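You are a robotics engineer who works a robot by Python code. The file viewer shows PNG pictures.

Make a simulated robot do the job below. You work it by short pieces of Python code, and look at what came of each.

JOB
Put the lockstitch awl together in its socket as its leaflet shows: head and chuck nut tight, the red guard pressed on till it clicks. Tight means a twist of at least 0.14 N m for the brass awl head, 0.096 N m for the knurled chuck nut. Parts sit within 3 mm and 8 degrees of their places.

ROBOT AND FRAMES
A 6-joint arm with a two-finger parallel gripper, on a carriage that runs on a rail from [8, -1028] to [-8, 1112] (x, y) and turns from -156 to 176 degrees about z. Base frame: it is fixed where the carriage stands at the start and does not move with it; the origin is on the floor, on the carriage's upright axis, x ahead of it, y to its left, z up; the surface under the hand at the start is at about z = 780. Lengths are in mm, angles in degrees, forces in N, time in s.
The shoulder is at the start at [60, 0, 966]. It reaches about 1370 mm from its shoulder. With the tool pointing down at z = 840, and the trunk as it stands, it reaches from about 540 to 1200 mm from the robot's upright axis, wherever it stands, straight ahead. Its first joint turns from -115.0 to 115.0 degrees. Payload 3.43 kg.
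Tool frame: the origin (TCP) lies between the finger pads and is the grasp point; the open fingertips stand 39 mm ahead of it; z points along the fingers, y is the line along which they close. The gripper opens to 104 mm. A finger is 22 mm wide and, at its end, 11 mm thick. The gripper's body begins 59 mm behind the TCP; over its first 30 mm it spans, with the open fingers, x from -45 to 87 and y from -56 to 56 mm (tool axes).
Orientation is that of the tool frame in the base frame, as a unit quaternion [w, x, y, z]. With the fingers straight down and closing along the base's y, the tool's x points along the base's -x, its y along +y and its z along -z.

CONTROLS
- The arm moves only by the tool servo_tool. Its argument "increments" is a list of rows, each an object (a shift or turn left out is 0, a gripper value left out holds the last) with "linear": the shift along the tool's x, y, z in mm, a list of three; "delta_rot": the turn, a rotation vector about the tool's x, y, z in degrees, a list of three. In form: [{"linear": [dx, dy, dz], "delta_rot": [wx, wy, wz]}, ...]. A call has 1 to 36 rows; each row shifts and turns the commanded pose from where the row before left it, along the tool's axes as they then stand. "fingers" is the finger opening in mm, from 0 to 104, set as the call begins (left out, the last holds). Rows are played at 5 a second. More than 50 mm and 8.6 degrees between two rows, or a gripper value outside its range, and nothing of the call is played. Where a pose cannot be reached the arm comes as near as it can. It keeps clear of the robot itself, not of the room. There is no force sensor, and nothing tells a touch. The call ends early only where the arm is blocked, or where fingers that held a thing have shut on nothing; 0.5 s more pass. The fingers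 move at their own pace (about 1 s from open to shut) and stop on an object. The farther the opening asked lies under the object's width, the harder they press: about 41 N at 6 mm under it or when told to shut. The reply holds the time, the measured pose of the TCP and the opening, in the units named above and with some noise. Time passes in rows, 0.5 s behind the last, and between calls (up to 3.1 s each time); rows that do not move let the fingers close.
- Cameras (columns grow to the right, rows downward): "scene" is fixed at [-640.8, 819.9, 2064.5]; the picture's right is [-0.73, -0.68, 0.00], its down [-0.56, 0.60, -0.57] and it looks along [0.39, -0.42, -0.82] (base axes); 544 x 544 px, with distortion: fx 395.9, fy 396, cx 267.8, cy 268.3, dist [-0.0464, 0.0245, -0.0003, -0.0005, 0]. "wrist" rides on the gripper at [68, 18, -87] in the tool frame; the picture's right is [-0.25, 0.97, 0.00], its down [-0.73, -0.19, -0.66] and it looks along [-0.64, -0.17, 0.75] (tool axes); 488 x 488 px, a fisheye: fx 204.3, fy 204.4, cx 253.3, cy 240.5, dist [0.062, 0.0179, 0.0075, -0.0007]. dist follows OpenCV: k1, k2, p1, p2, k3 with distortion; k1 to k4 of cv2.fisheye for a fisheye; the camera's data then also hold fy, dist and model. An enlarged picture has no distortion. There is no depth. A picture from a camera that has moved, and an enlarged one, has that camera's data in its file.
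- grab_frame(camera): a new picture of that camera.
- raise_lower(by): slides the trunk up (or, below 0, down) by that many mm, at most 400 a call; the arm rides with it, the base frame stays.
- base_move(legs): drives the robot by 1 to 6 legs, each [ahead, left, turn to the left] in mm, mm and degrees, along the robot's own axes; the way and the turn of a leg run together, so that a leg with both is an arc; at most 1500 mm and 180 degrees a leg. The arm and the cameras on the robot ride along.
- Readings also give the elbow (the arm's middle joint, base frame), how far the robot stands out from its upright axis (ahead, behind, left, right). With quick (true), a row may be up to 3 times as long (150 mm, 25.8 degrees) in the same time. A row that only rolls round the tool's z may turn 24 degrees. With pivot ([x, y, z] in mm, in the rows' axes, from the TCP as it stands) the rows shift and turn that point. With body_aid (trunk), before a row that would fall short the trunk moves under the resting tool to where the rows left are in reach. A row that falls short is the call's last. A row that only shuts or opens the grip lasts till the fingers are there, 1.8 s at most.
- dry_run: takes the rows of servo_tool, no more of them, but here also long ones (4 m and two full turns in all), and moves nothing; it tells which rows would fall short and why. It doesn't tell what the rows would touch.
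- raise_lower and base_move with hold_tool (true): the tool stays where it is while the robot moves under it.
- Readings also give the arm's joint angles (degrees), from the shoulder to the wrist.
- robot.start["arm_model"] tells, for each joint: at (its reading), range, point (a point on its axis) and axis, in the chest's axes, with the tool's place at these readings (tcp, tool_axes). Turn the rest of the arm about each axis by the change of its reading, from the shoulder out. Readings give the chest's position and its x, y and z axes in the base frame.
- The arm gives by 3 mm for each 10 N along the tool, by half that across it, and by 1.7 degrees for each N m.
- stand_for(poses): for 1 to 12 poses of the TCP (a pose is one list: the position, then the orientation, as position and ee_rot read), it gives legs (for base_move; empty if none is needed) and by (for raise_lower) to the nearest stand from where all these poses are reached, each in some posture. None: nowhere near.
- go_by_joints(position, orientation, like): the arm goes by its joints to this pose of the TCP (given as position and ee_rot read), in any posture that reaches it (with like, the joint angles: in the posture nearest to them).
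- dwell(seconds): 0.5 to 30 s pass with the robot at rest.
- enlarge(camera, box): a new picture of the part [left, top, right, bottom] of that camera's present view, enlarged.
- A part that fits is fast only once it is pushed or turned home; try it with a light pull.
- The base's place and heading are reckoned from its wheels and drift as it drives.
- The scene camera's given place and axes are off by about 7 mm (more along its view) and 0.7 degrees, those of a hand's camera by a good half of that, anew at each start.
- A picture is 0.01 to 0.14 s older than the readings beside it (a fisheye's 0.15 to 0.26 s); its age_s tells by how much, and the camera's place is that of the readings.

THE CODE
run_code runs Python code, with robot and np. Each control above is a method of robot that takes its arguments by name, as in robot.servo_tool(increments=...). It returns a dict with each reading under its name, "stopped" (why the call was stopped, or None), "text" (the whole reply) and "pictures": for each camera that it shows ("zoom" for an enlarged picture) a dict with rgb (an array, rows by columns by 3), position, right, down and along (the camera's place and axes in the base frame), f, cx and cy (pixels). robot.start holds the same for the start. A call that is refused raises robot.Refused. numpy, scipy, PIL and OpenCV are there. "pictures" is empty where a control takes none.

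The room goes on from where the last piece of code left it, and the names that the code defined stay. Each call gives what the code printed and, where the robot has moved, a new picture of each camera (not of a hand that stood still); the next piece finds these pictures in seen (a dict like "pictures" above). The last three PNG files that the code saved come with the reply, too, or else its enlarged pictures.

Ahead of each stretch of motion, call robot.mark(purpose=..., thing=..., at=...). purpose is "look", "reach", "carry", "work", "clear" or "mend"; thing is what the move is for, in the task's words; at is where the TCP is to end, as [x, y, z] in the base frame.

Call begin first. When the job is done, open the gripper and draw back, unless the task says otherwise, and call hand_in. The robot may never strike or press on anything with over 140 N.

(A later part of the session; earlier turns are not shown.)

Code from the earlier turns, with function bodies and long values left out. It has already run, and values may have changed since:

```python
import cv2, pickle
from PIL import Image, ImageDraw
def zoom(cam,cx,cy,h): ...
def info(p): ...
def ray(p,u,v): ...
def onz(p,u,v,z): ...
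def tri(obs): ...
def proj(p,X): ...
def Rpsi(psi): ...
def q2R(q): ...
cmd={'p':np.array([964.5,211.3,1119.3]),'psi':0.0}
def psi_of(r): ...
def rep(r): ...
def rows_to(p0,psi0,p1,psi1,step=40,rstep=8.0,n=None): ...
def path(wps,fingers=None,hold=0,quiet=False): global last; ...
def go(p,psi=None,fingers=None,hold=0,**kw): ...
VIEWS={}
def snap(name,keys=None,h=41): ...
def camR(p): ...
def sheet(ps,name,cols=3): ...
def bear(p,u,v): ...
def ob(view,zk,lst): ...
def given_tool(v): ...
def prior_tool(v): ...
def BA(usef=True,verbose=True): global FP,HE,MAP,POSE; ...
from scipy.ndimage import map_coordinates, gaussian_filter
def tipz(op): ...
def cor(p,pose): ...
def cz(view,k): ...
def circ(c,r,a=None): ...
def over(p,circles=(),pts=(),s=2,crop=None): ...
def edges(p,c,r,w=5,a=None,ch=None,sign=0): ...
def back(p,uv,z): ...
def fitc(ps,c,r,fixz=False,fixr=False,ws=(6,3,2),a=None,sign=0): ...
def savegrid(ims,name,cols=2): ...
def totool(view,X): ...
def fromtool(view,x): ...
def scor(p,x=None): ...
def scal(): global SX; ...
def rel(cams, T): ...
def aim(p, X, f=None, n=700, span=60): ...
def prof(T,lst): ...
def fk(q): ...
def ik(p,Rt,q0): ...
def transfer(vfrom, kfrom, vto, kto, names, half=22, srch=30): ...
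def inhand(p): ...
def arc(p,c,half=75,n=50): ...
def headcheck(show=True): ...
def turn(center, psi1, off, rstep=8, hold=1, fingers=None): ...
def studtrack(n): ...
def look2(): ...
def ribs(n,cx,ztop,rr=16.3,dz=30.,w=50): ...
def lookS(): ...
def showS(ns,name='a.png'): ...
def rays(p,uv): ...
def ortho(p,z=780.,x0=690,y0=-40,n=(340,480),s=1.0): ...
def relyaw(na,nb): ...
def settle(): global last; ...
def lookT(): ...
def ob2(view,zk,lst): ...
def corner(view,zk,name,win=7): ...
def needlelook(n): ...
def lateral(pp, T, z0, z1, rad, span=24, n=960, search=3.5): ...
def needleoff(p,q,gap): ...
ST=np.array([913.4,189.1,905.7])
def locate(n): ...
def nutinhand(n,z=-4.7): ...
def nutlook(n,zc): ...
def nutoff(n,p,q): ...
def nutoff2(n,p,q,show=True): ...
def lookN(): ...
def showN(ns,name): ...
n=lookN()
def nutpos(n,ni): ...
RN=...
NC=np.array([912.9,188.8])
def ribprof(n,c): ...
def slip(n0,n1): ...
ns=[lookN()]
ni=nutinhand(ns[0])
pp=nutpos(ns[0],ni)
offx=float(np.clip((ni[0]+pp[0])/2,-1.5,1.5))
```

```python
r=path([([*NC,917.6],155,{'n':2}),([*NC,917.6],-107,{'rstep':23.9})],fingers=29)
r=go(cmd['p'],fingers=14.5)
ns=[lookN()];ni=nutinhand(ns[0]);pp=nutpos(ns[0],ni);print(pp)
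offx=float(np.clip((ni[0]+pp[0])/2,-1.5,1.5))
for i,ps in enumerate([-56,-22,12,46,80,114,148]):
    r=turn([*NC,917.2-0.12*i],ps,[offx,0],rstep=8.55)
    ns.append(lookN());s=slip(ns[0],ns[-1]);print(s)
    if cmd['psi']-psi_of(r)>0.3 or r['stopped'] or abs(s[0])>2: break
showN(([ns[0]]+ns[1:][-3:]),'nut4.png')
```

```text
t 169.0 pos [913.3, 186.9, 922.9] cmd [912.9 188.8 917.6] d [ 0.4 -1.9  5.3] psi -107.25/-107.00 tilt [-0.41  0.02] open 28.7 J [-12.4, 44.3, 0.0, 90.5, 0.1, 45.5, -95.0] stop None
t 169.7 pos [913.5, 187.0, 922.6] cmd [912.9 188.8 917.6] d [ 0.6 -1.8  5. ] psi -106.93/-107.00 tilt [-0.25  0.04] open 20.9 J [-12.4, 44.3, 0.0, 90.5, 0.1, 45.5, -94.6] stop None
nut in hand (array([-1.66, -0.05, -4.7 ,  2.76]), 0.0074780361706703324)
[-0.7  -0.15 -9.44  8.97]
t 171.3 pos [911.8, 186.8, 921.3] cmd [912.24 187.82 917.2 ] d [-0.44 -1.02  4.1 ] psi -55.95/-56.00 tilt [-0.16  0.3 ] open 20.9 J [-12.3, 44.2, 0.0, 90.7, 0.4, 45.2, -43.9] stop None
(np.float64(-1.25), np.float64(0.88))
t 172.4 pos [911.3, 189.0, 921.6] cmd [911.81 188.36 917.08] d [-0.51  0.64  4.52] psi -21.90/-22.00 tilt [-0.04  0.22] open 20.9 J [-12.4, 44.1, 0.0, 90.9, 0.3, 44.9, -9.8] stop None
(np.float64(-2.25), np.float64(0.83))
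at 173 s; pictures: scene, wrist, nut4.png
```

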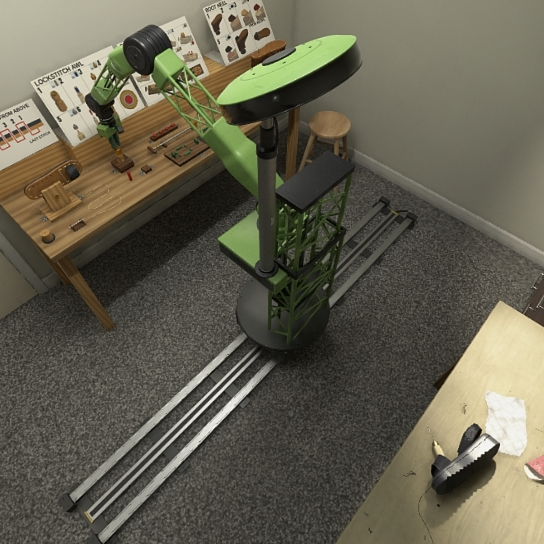

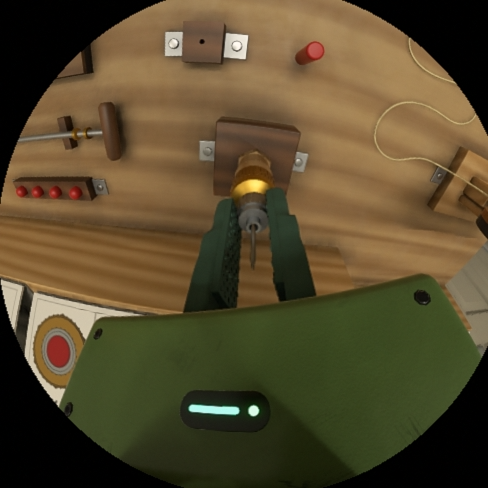

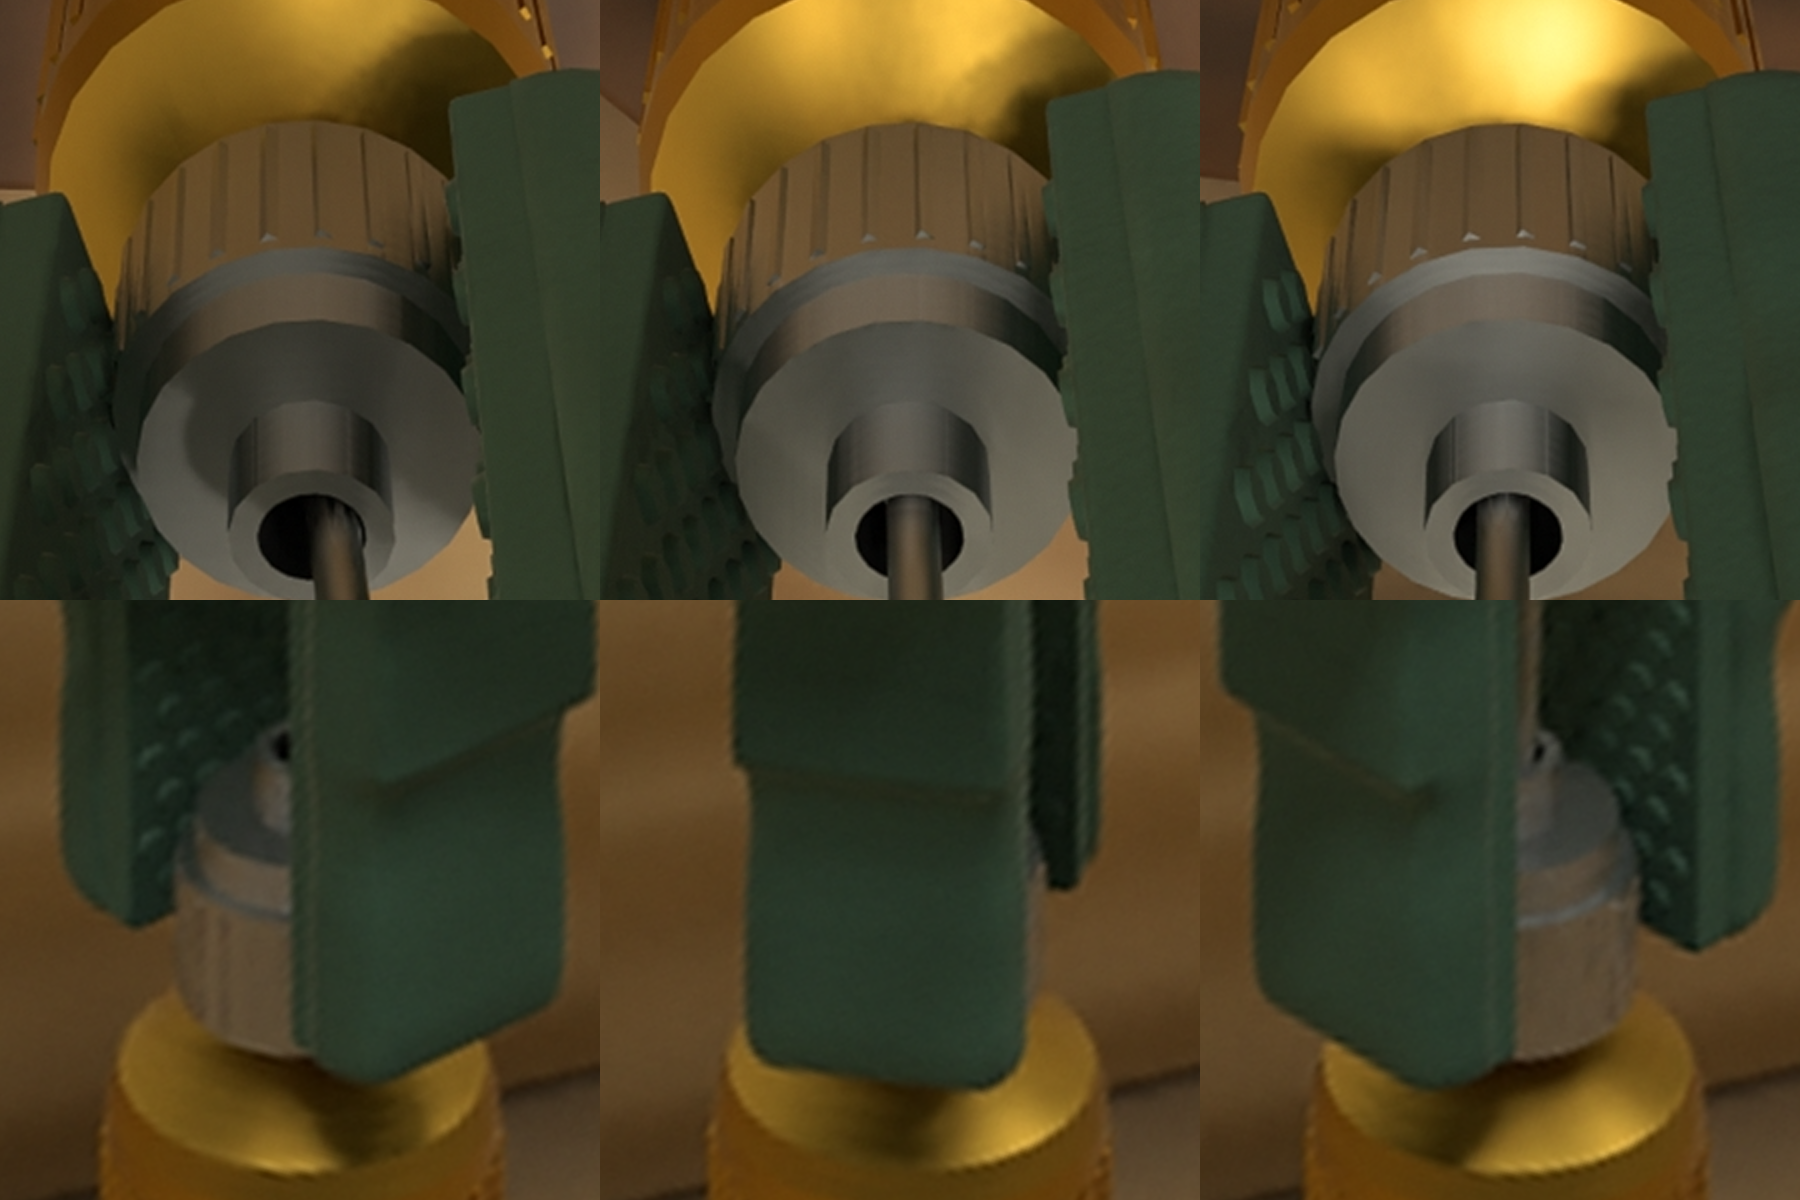

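View /workdir/runs/start0/nut4.png

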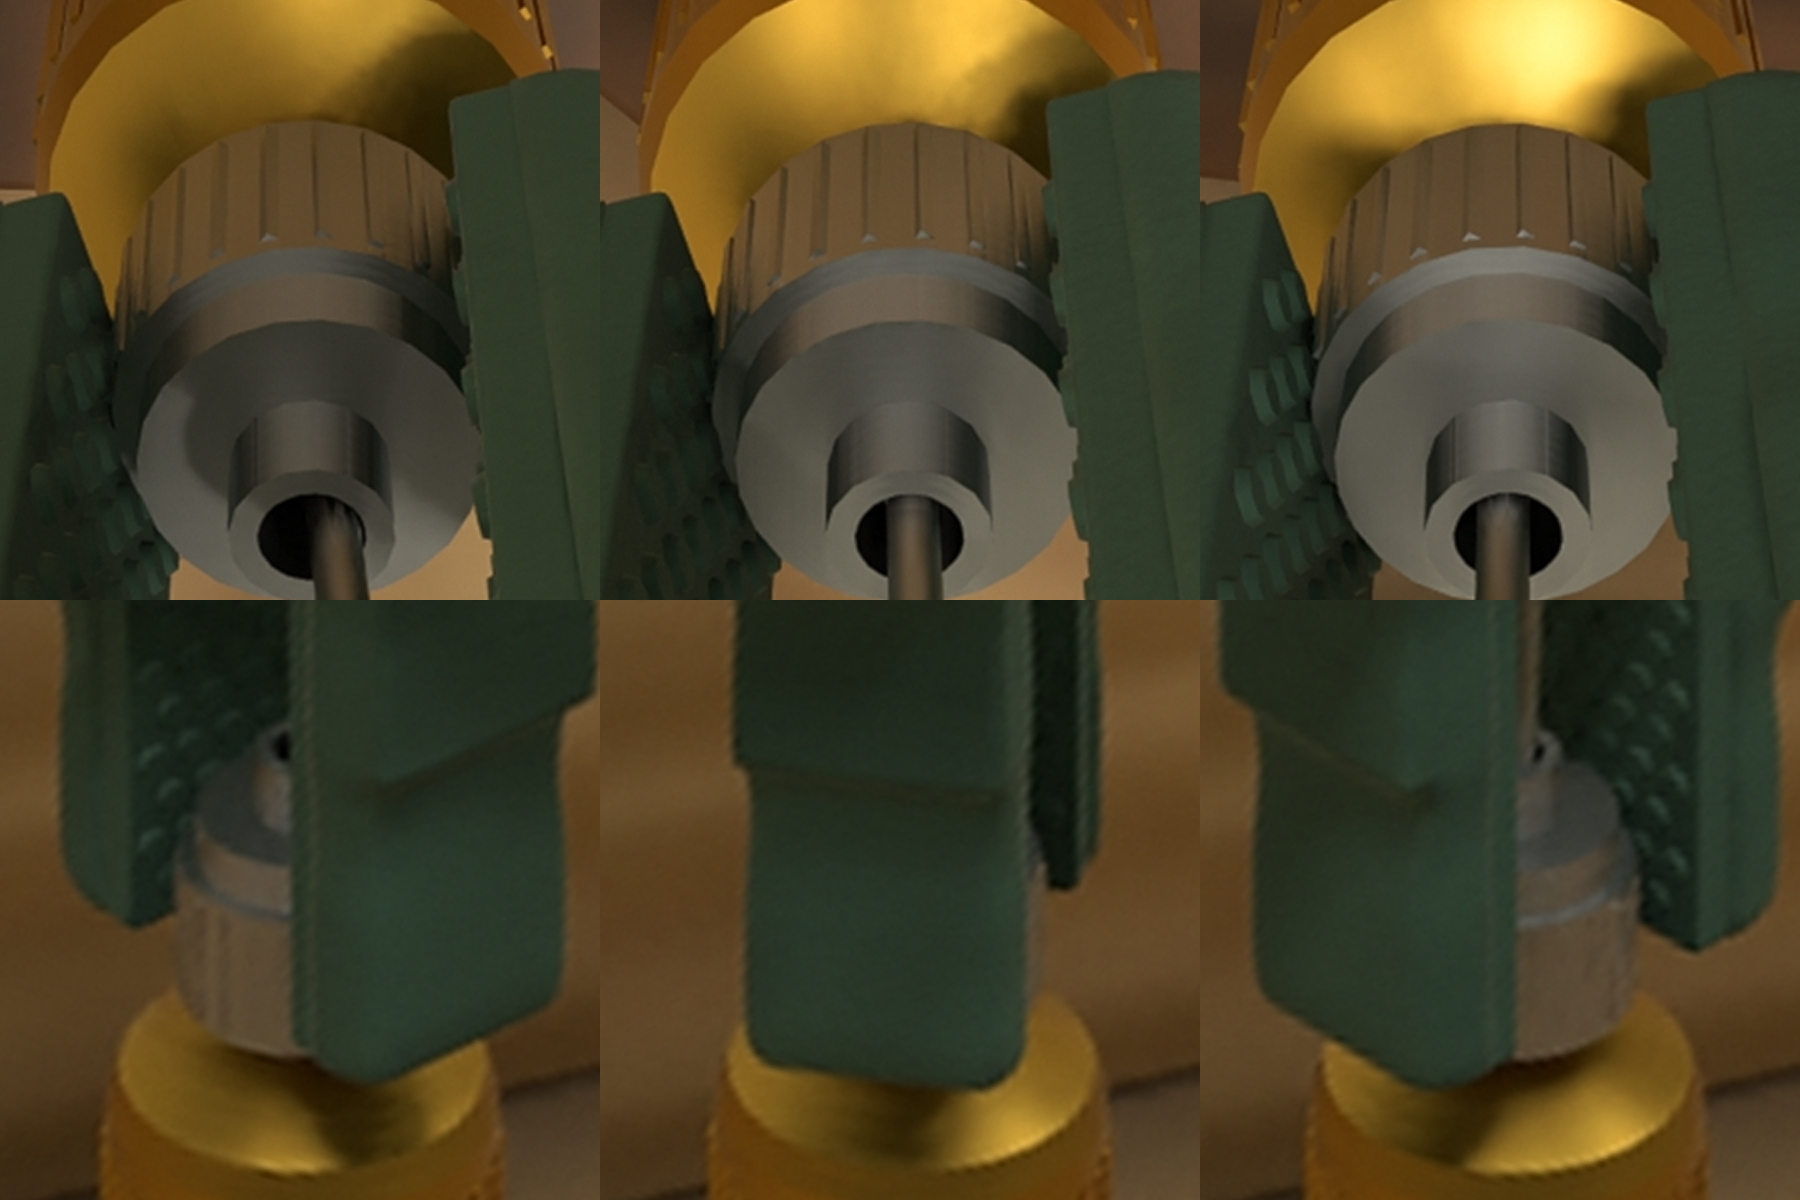

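```python
ns=ns[-1:];NC=np.array([913.0,189.2])
for i,ps in enumerate([12,46,80,114,148]):
    r=turn([*NC,917.0-0.12*i],ps,[offx,0],rstep=8.55)
    ns.append(lookN());s=slip(ns[-2],ns[-1]);print(s)
    if cmd['psi']-psi_of(r)>0.15 or r['stopped'] or abs(s[0])>1.6: break
showN(ns[-4:],'nut5.png')
```

```text
t 173.7 pos [912.9, 188.6, 920.4] cmd [911.85 189.45 917.  ] d [ 1.05 -0.85  3.4 ] psi 12.17/12.00 tilt [0.13 0.1 ] open 20.4 J [-12.5, 44.2, 0.0, 90.8, 0.1, 44.9, 24.4] stop None
(np.float64(-0.25), np.float64(0.95))
t 175.1 pos [912.5, 189.9, 922.8] cmd [912.18 190.05 916.88] d [ 0.32 -0.15  5.92] psi 45.80/46.00 tilt [ 0.47 -0.07] open 20.4 J [-12.6, 44.1, 0.0, 91.0, -0.2, 44.5, 58.6] stop None
(np.float64(0.0), np.float64(0.94))
at 175 s; pictures: scene, wrist, nut5.png
```

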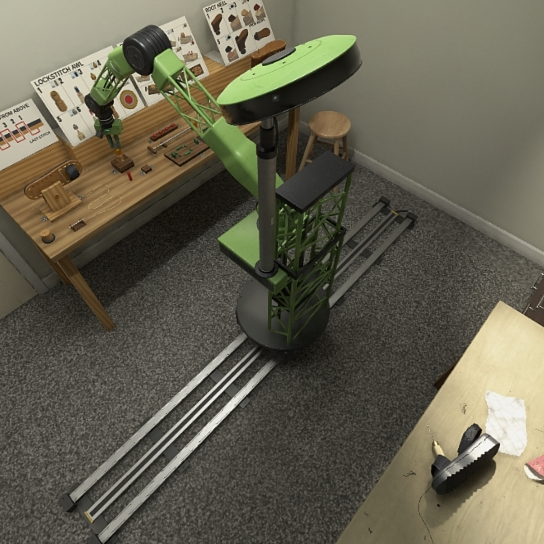

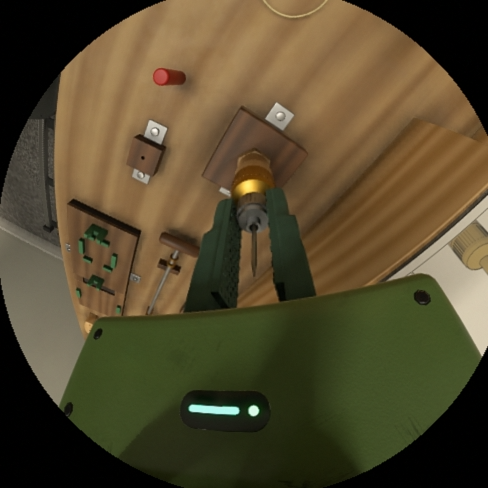

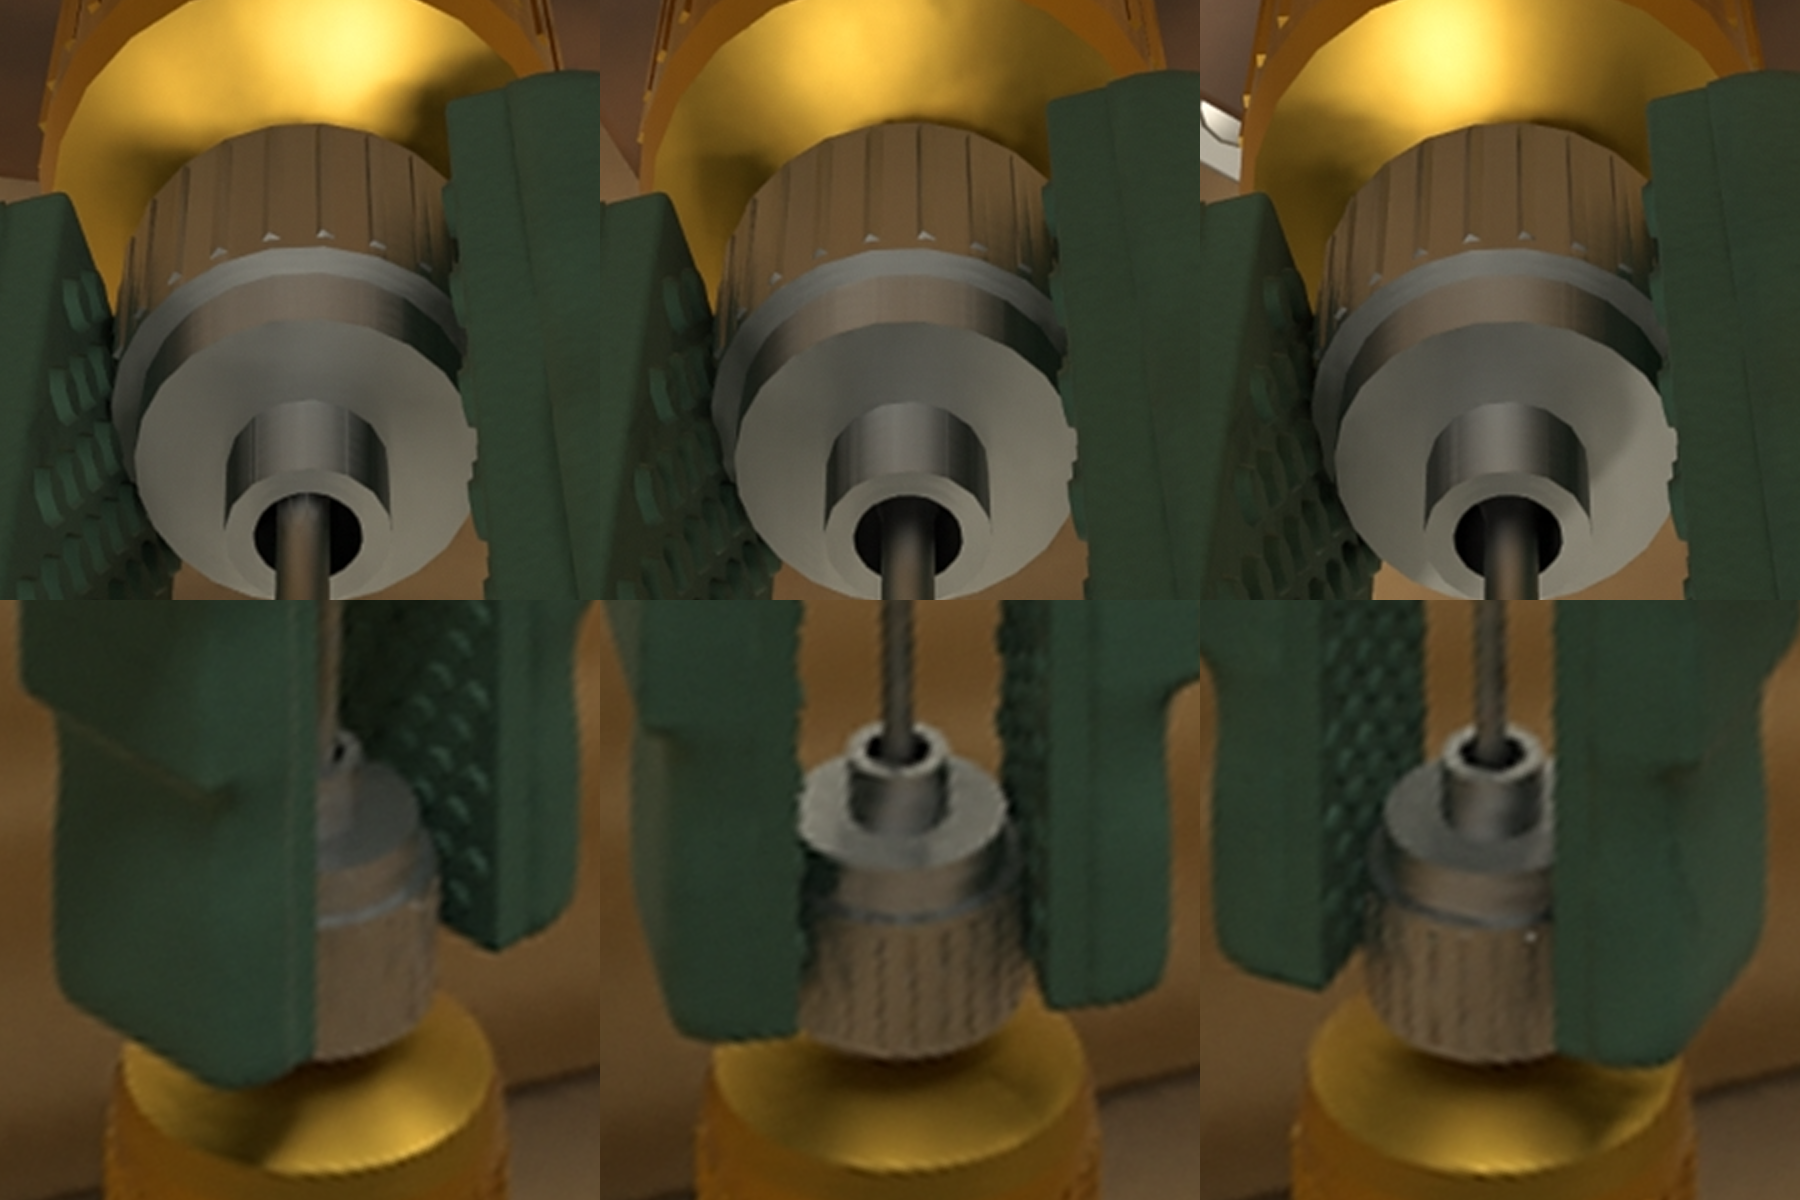

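```python
ns=ns[-1:];NC=np.array([913.3,188.9])
for i,ps in enumerate([58,70,82,94,106]):
    r=turn([*NC,916.8],ps,[offx,0],rstep=6)
    ns.append(lookN());s=slip(ns[-2],ns[-1]);print(s)
    if cmd['psi']-psi_of(r)>0.45 or r['stopped'] or abs(s[0])>1.6: break
showN(ns[-4:],'nut6.png')
```

```text
t 175.9 pos [912.6, 189.5, 922.6] cmd [912.67 189.9  916.8 ] d [-0.07 -0.4   5.8 ] psi 57.80/58.00 tilt [0.31 0.09] open 20.4 J [-12.5, 44.1, 0.0, 90.9, 0.0, 44.6, 70.4] stop None
(np.float64(-0.25), np.float64(0.92))
t 176.9 pos [912.6, 189.4, 922.5] cmd [912.9  190.01 916.8 ] d [-0.3  -0.61  5.7 ] psi 70.05/70.00 tilt [0.54 0.18] open 20.4 J [-12.5, 44.1, 0.0, 91.0, 0.0, 44.4, 82.7] stop None
(np.float64(0.0), np.float64(0.94))
t 177.6 pos [913.2, 189.0, 921.4] cmd [913.14 190.07 916.8 ] d [ 0.06 -1.07  4.6 ] psi 82.05/82.00 tilt [0.24 0.1 ] open 20.4 J [-12.5, 44.2, 0.0, 90.7, 0.0, 44.9, 94.5] stop None
(np.float64(-0.5), np.float64(0.82))
t 178.4 pos [913.5, 189.1, 921.4] cmd [913.38 190.08 916.8 ] d [ 0.12 -0.98  4.6 ] psi 93.89/94.00 tilt [ 0.16 -0.01] open 20.4 J [-12.5, 44.2, 0.0, 90.7, 0.0, 44.9, 106.5] stop None
(np.float64(0.0), np.float64(0.94))
t 179.1 pos [913.7, 189.1, 921.3] cmd [913.63 190.03 916.8 ] d [ 0.07 -0.93  4.5 ] psi 106.10/106.00 tilt [ 0.16 -0.02] open 20.4 J [-12.5, 44.3, 0.0, 90.7, 0.0, 44.9, 118.5] stop None
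(np.float64(0.0), np.float64(0.95))
at 179 s; pictures: scene, wrist
```

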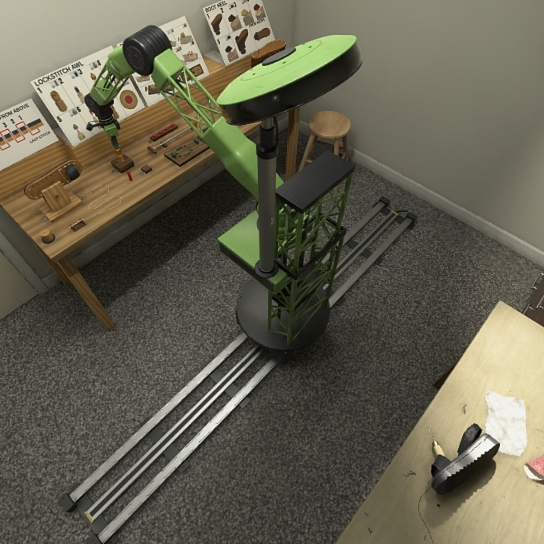

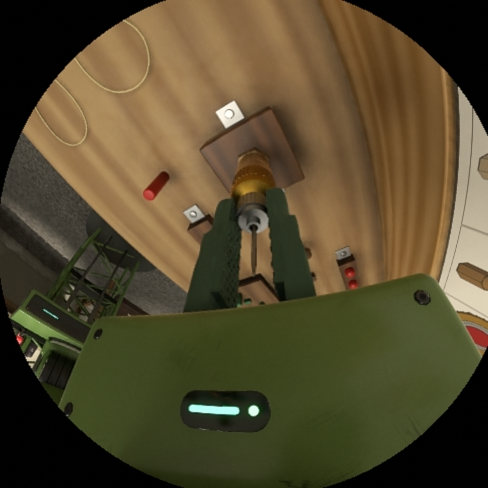

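```python
ns=ns[-1:]
for i,ps in enumerate([131,156]):
    r=turn([*NC,916.6],ps,[offx,0],rstep=8.5)
    ns.append(lookN());s=slip(ns[-2],ns[-1]);print(s)
    if cmd['psi']-psi_of(r)>0.45 or r['stopped'] or abs(s[0])>1.6: break
showN(ns[-4:],'nut7.png')
```

```text
t 180.2 pos [913.6, 188.8, 921.3] cmd [914.07 189.79 916.6 ] d [-0.47 -0.99  4.7 ] psi 130.61/131.00 tilt [0.21 0.1 ] open 20.4 J [-12.5, 44.2, 0.0, 90.8, 0.1, 44.7, 143.1] stop None
(np.float64(0.0), np.float64(0.95))
t 181.9 pos [913.7, 189.1, 923.7] cmd [914.38 189.38 916.6 ] d [-0.68 -0.28  7.1 ] psi 155.76/156.00 tilt [-0.02  0.11] open 20.4 J [-12.5, 44.2, 0.0, 90.4, -0.1, 45.3, 168.2] stop None
(np.float64(0.0), np.float64(0.94))
at 182 s; pictures: scene, wrist, nut7.png
```

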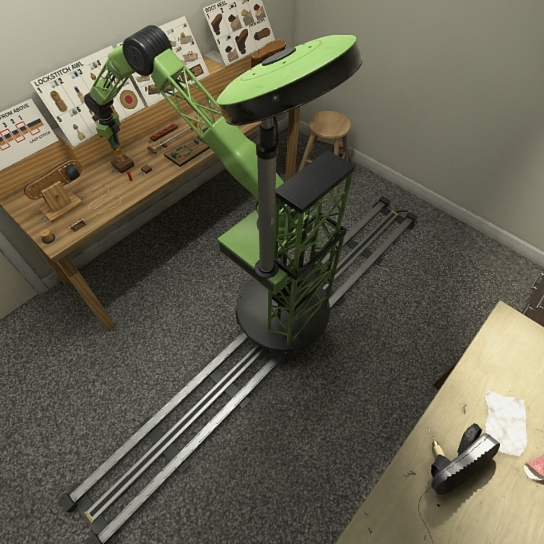

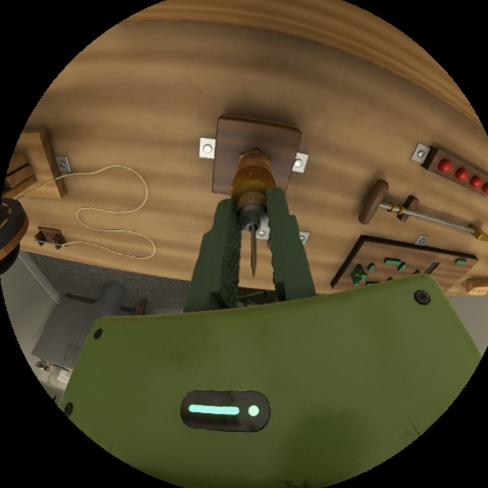

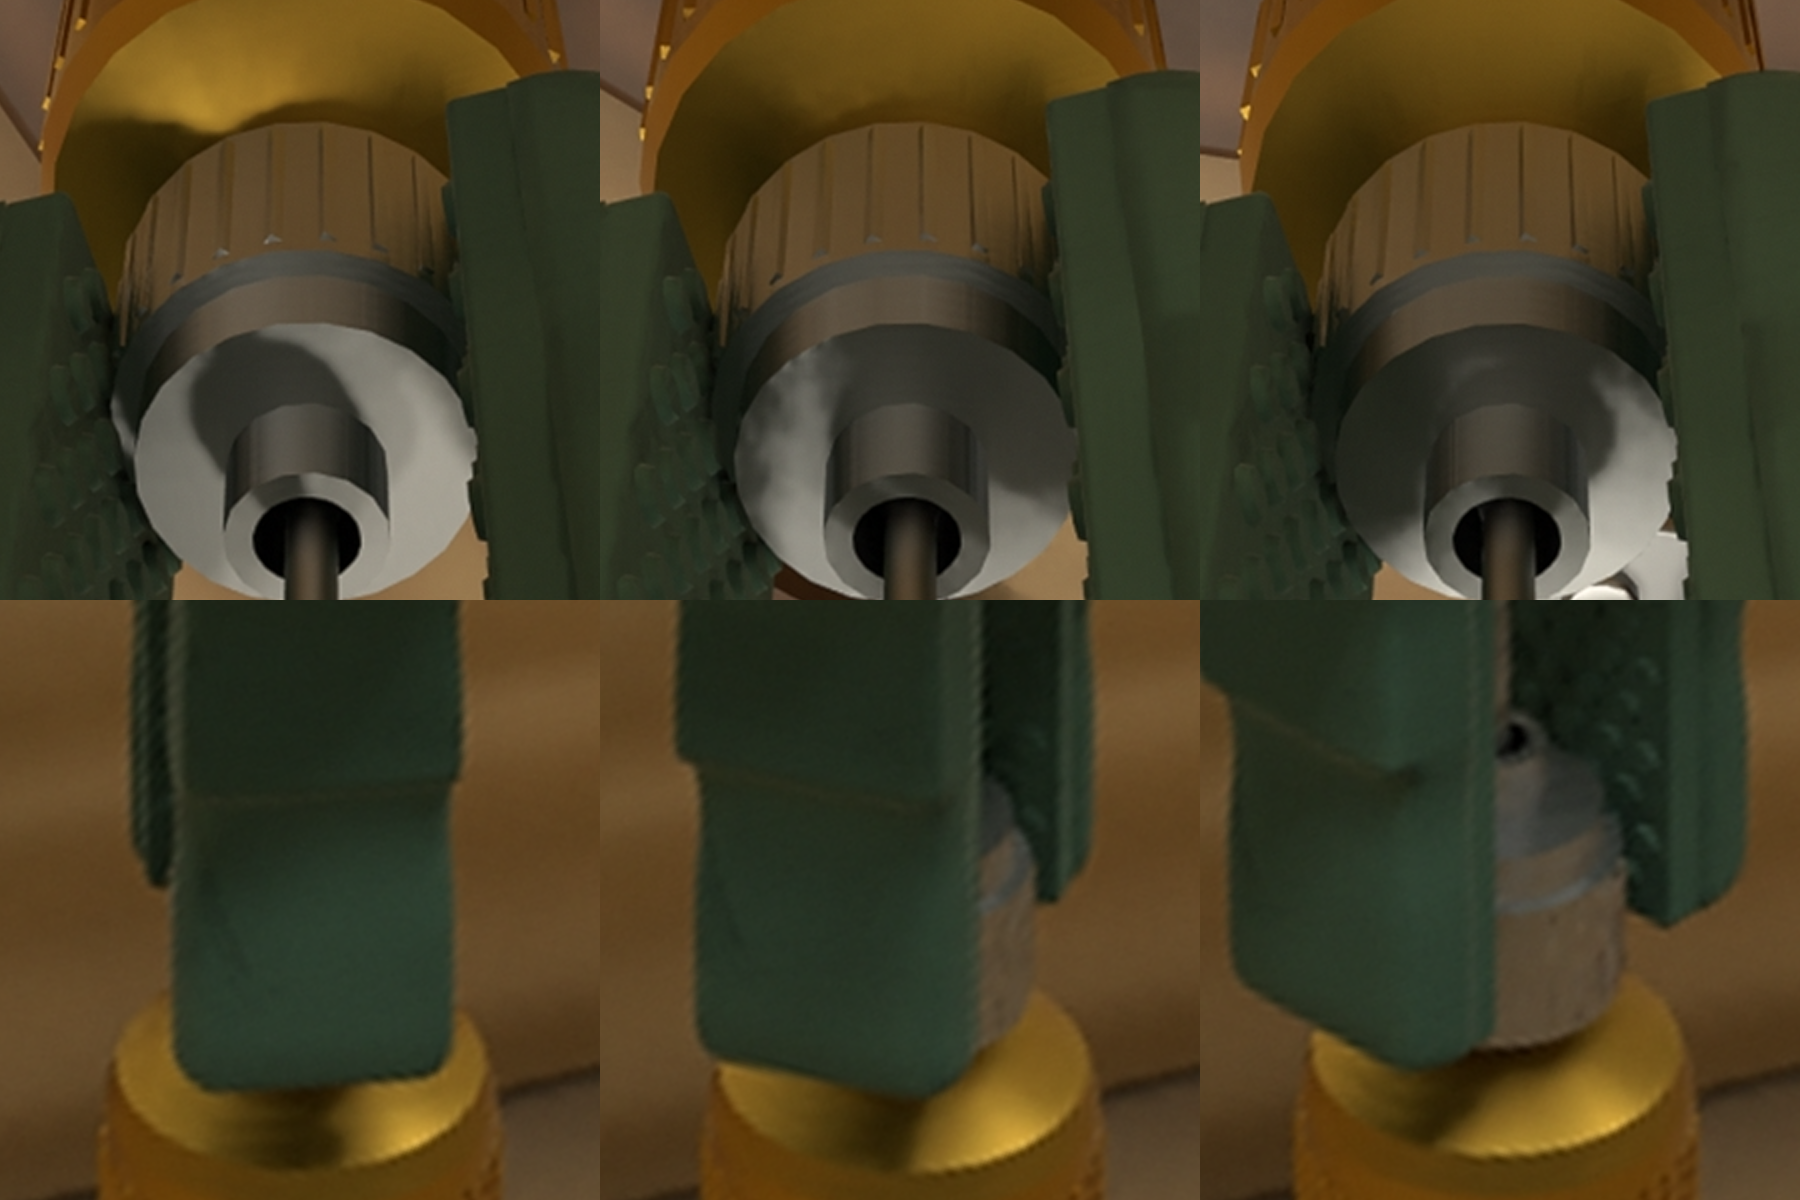

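```python
r=go(cmd['p']+[0,0,-2.0])
r=path([([*NC,914.6],156,{'n':2}),([*NC,914.6],84.5,{'rstep':23.9})],fingers=29)
r=go(cmd['p'],fingers=14);settle()
ns=[lookN()];ni=nutinhand(ns[0]);pp=nutpos(ns[0],ni);print(pp)
offx=float(np.clip((ni[0]+pp[0])/2,-1.5,1.5))
for i in range(4):
    r=turn([*NC,914.3],cmd['psi']+8,[offx,0],rstep=4);settle()
    ns.append(lookN());s=slip(ns[-2],ns[-1]);print(s,relyaw(ns[-2],ns[-1]))
    if cmd['psi']-psi_of(r)>0.6 or r['stopped'] or abs(s[0])>1.6: break
showN(ns[-4:],'nut8.png')
```

```text
t 182.8 pos [915.1, 188.8, 921.9] cmd [914.38 189.38 914.6 ] d [ 0.72 -0.58  7.3 ] psi 155.76/156.00 tilt [-0.02  0.11] open 20.4 J [-12.5, 44.4, 0.0, 90.5, -0.1, 45.1, 168.2] stop None
t 184.7 pos [912.4, 188.0, 919.3] cmd [913.3 188.9 914.6] d [-0.9 -0.9  4.7] psi 84.00/84.50 tilt [0.08 0.09] open 29.2 J [-12.4, 44.3, 0.0, 90.8, -0.1, 44.8, 96.6] stop None
t 185.7 pos [912.5, 188.0, 919.0] cmd [913.3 188.9 914.6] d [-0.8 -0.9  4.4] psi 84.65/84.50 tilt [0.08 0.08] open 20.8 J [-12.4, 44.3, 0.0, 90.8, -0.1, 44.8, 97.1] stop None
t 186.2 pos [912.5, 188.0, 919.0] cmd [913.3 188.9 914.6] d [-0.8 -0.9  4.4] psi 84.65/84.50 tilt [0.08 0.08] open 20.8 J [-12.4, 44.3, 0.0, 90.8, -0.1, 44.8, 97.1] stop None
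nut in hand (array([-1.41,  0.62, -4.7 ,  2.78]), 0.004577546078067929)
[ 0.67  0.04 -7.89  8.97]
t 187.0 pos [912.6, 188.0, 919.0] cmd [913.32 189.27 914.3 ] d [-0.72 -1.27  4.7 ] psi 92.59/92.50 tilt [-0.08 -0.08] open 20.8 J [-12.4, 44.3, 0.0, 90.7, 0.0, 44.9, 104.9] stop None
t 187.5 pos [912.6, 188.0, 919.0] cmd [913.32 189.27 914.3 ] d [-0.72 -1.27  4.7 ] psi 92.43/92.50 tilt [-0.08 -0.08] open 20.8 J [-12.4, 44.3, 0.0, 90.7, 0.0, 44.9, 104.9] stop None
(np.float64(0.0), np.float64(0.91)) (array([ 0.2 , -0.52,  3.05,  0.19,  0.56,  8.16]), 76, np.float64(0.5554305901724632))
t 188.2 pos [912.2, 188.5, 919.0] cmd [913.37 189.26 914.3 ] d [-1.17 -0.76  4.7 ] psi 100.23/100.50 tilt [ 0.15 -0.18] open 20.8 J [-12.5, 44.3, 0.0, 90.8, -0.2, 44.8, 112.9] stop None
t 188.7 pos [912.3, 188.5, 919.0] cmd [913.37 189.26 914.3 ] d [-1.07 -0.76  4.7 ] psi 100.23/100.50 tilt [ 0.06 -0.25] open 20.8 J [-12.5, 44.3, 0.0, 90.8, -0.2, 44.8, 112.9] stop None
(np.float64(0.0), np.float64(0.87)) (array([-0.16,  0.88,  1.91, -0.02, -0.11,  8.07]), 67, np.float64(0.7933568520170127))
t 189.4 pos [912.3, 188.4, 918.9] cmd [913.42 189.25 914.3 ] d [-1.12 -0.85  4.6 ] psi 108.39/108.50 tilt [ 0.16 -0.03] open 20.8 J [-12.5, 44.3, 0.0, 90.8, -0.1, 44.9, 121.1] stop None
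t 189.9 pos [912.4, 188.3, 918.9] cmd [913.42 189.25 914.3 ] d [-1.02 -0.95  4.6 ] psi 108.48/108.50 tilt [ 0.16 -0.03] open 20.8 J [-12.5, 44.3, 0.0, 90.8, -0.1, 44.9, 121.2] stop None
(np.float64(0.0), np.float64(0.94)) (array([ 0.79, -1.84,  2.1 ,  0.61,  0.91,  8.99]), 58, np.float64(0.7766610950222912))
t 190.6 pos [912.4, 188.3, 918.9] cmd [913.47 189.23 914.3 ] d [-1.07 -0.93  4.6 ] psi 116.30/116.50 tilt [0. 0.] open 20.8 J [-12.5, 44.3, 0.0, 90.7, 0.0, 44.9, 128.7] stop None
t 191.1 pos [912.4, 188.3, 918.9] cmd [913.47 189.23 914.3 ] d [-1.07 -0.93  4.6 ] psi 116.30/116.50 tilt [0. 0.] open 20.8 J [-12.4, 44.3, 0.0, 90.7, 0.0, 44.9, 128.8] stop None
(np.float64(0.0), np.float64(0.97)) (array([ 0.04, -0.87,  1.69,  0.2 ,  0.55,  7.84]), 48, np.float64(0.7219944652787831))
at 191 s; pictures: scene, wrist
```

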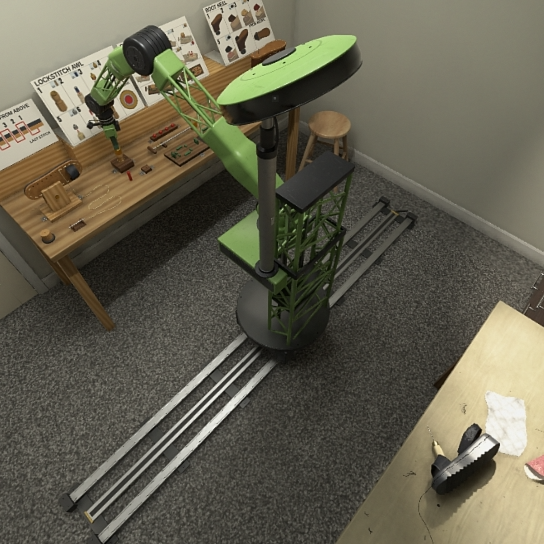

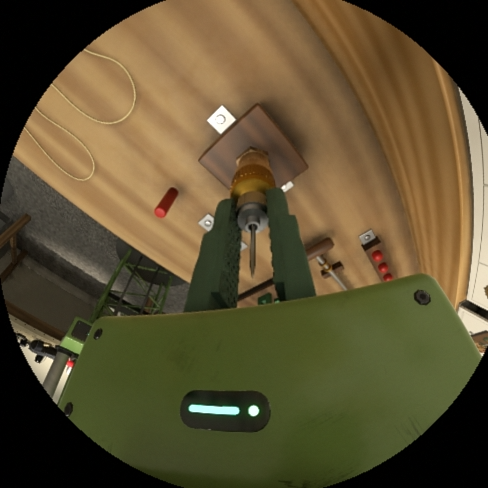

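View /workdir/runs/start0/nut8.png

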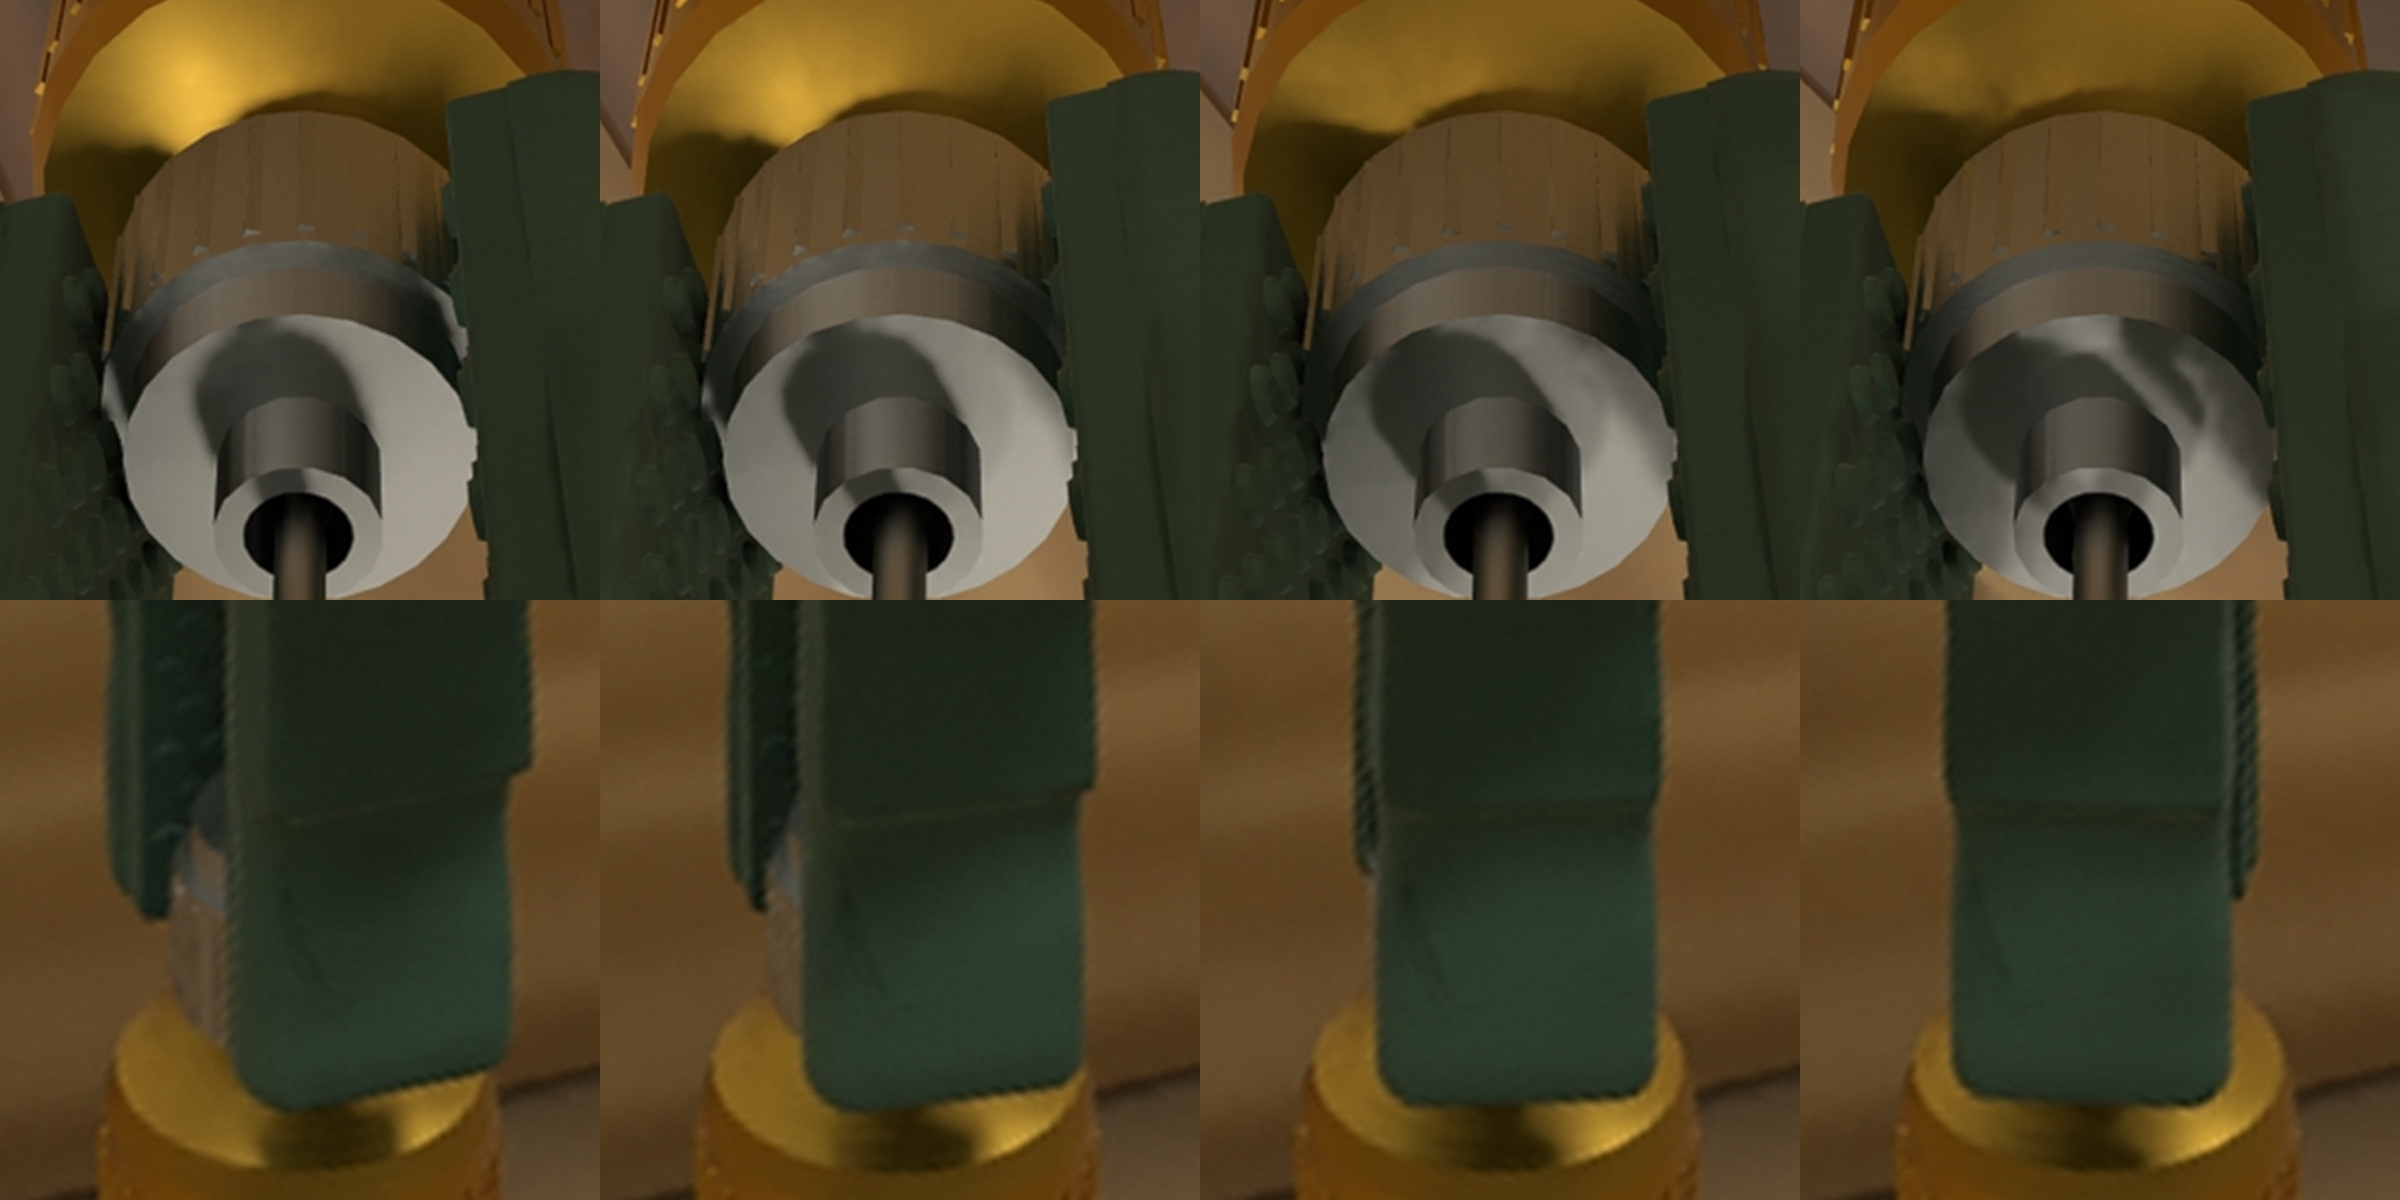

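```python
def unwrap(n,r,zs,key='d',half=70):
    p=cz(n,key);C=fitc([p],ST-[0,0,20],15.0,fixz=True,fixr=True,ws=(15,6,3),a=arc(p,ST,70,70),sign=-1)[0][:3]
    a=np.radians(np.arange(0,140,.1));X=np.stack([circ(C+[0,0,z],r,a) for z in zs]);u=proj(p,X).astype(np.float32)
    return cv2.remap(p['rgb'],u[...,0],u[...,1],cv2.INTER_CUBIC)
Image.fromarray(np.vstack([unwrap(n,16.3,np.linspace(0,-14,140)) for n in ns])).save('unw.png')
```

```text
at 191 s; pictures: unw.png
```

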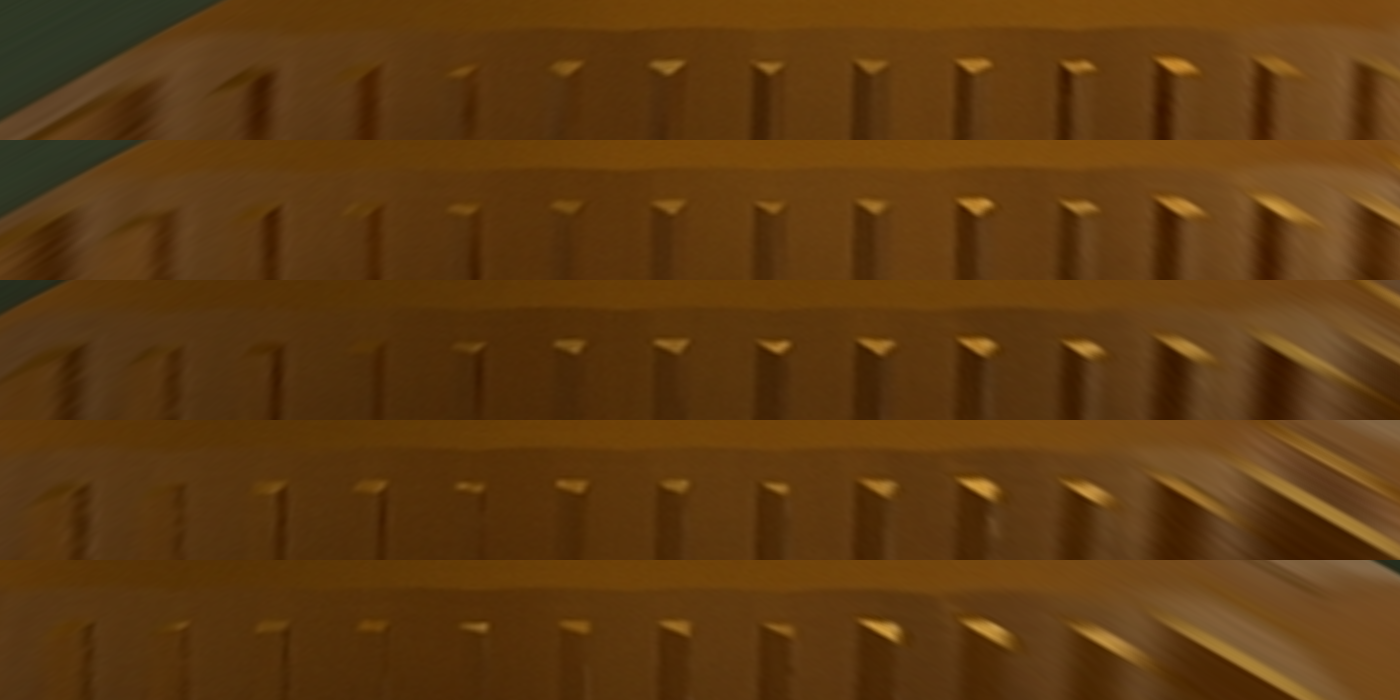

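```python
ns=ns[-1:]
for i in range(3):
    r=turn([*NC,914.2],cmd['psi']+13,[offx,0],rstep=6.6)
    ns.append(lookN());s=slip(ns[-2],ns[-1]);print(s)
    if cmd['psi']-psi_of(r)>0.6 or r['stopped'] or abs(s[0])>1.6: break
showN(ns[-4:],'nut9.png')
```

```text
t 191.9 pos [912.4, 188.3, 918.8] cmd [913.54 189.19 914.2 ] d [-1.14 -0.89  4.6 ] psi 129.43/129.50 tilt [0.1  0.05] open 20.8 J [-12.4, 44.4, 0.0, 90.7, 0.1, 44.9, 141.8] stop None
(np.float64(0.0), np.float64(0.92))
t 192.6 pos [912.4, 188.4, 918.8] cmd [913.59 189.13 914.2 ] d [-1.19 -0.73  4.6 ] psi 142.44/142.50 tilt [0.11 0.04] open 20.8 J [-12.4, 44.4, 0.0, 90.7, 0.3, 44.9, 154.7] stop None
(np.float64(-0.5), np.float64(0.78))
t 193.4 pos [911.8, 187.2, 919.0] cmd [913.64 189.05 914.2 ] d [-1.84 -1.85  4.8 ] psi 155.29/155.50 tilt [0.06 0.25] open 20.8 J [-12.5, 44.3, 0.0, 90.9, 0.2, 44.6, 167.6] stop None
(np.float64(-5.5), np.float64(0.59))
at 193 s; pictures: scene, wrist
```

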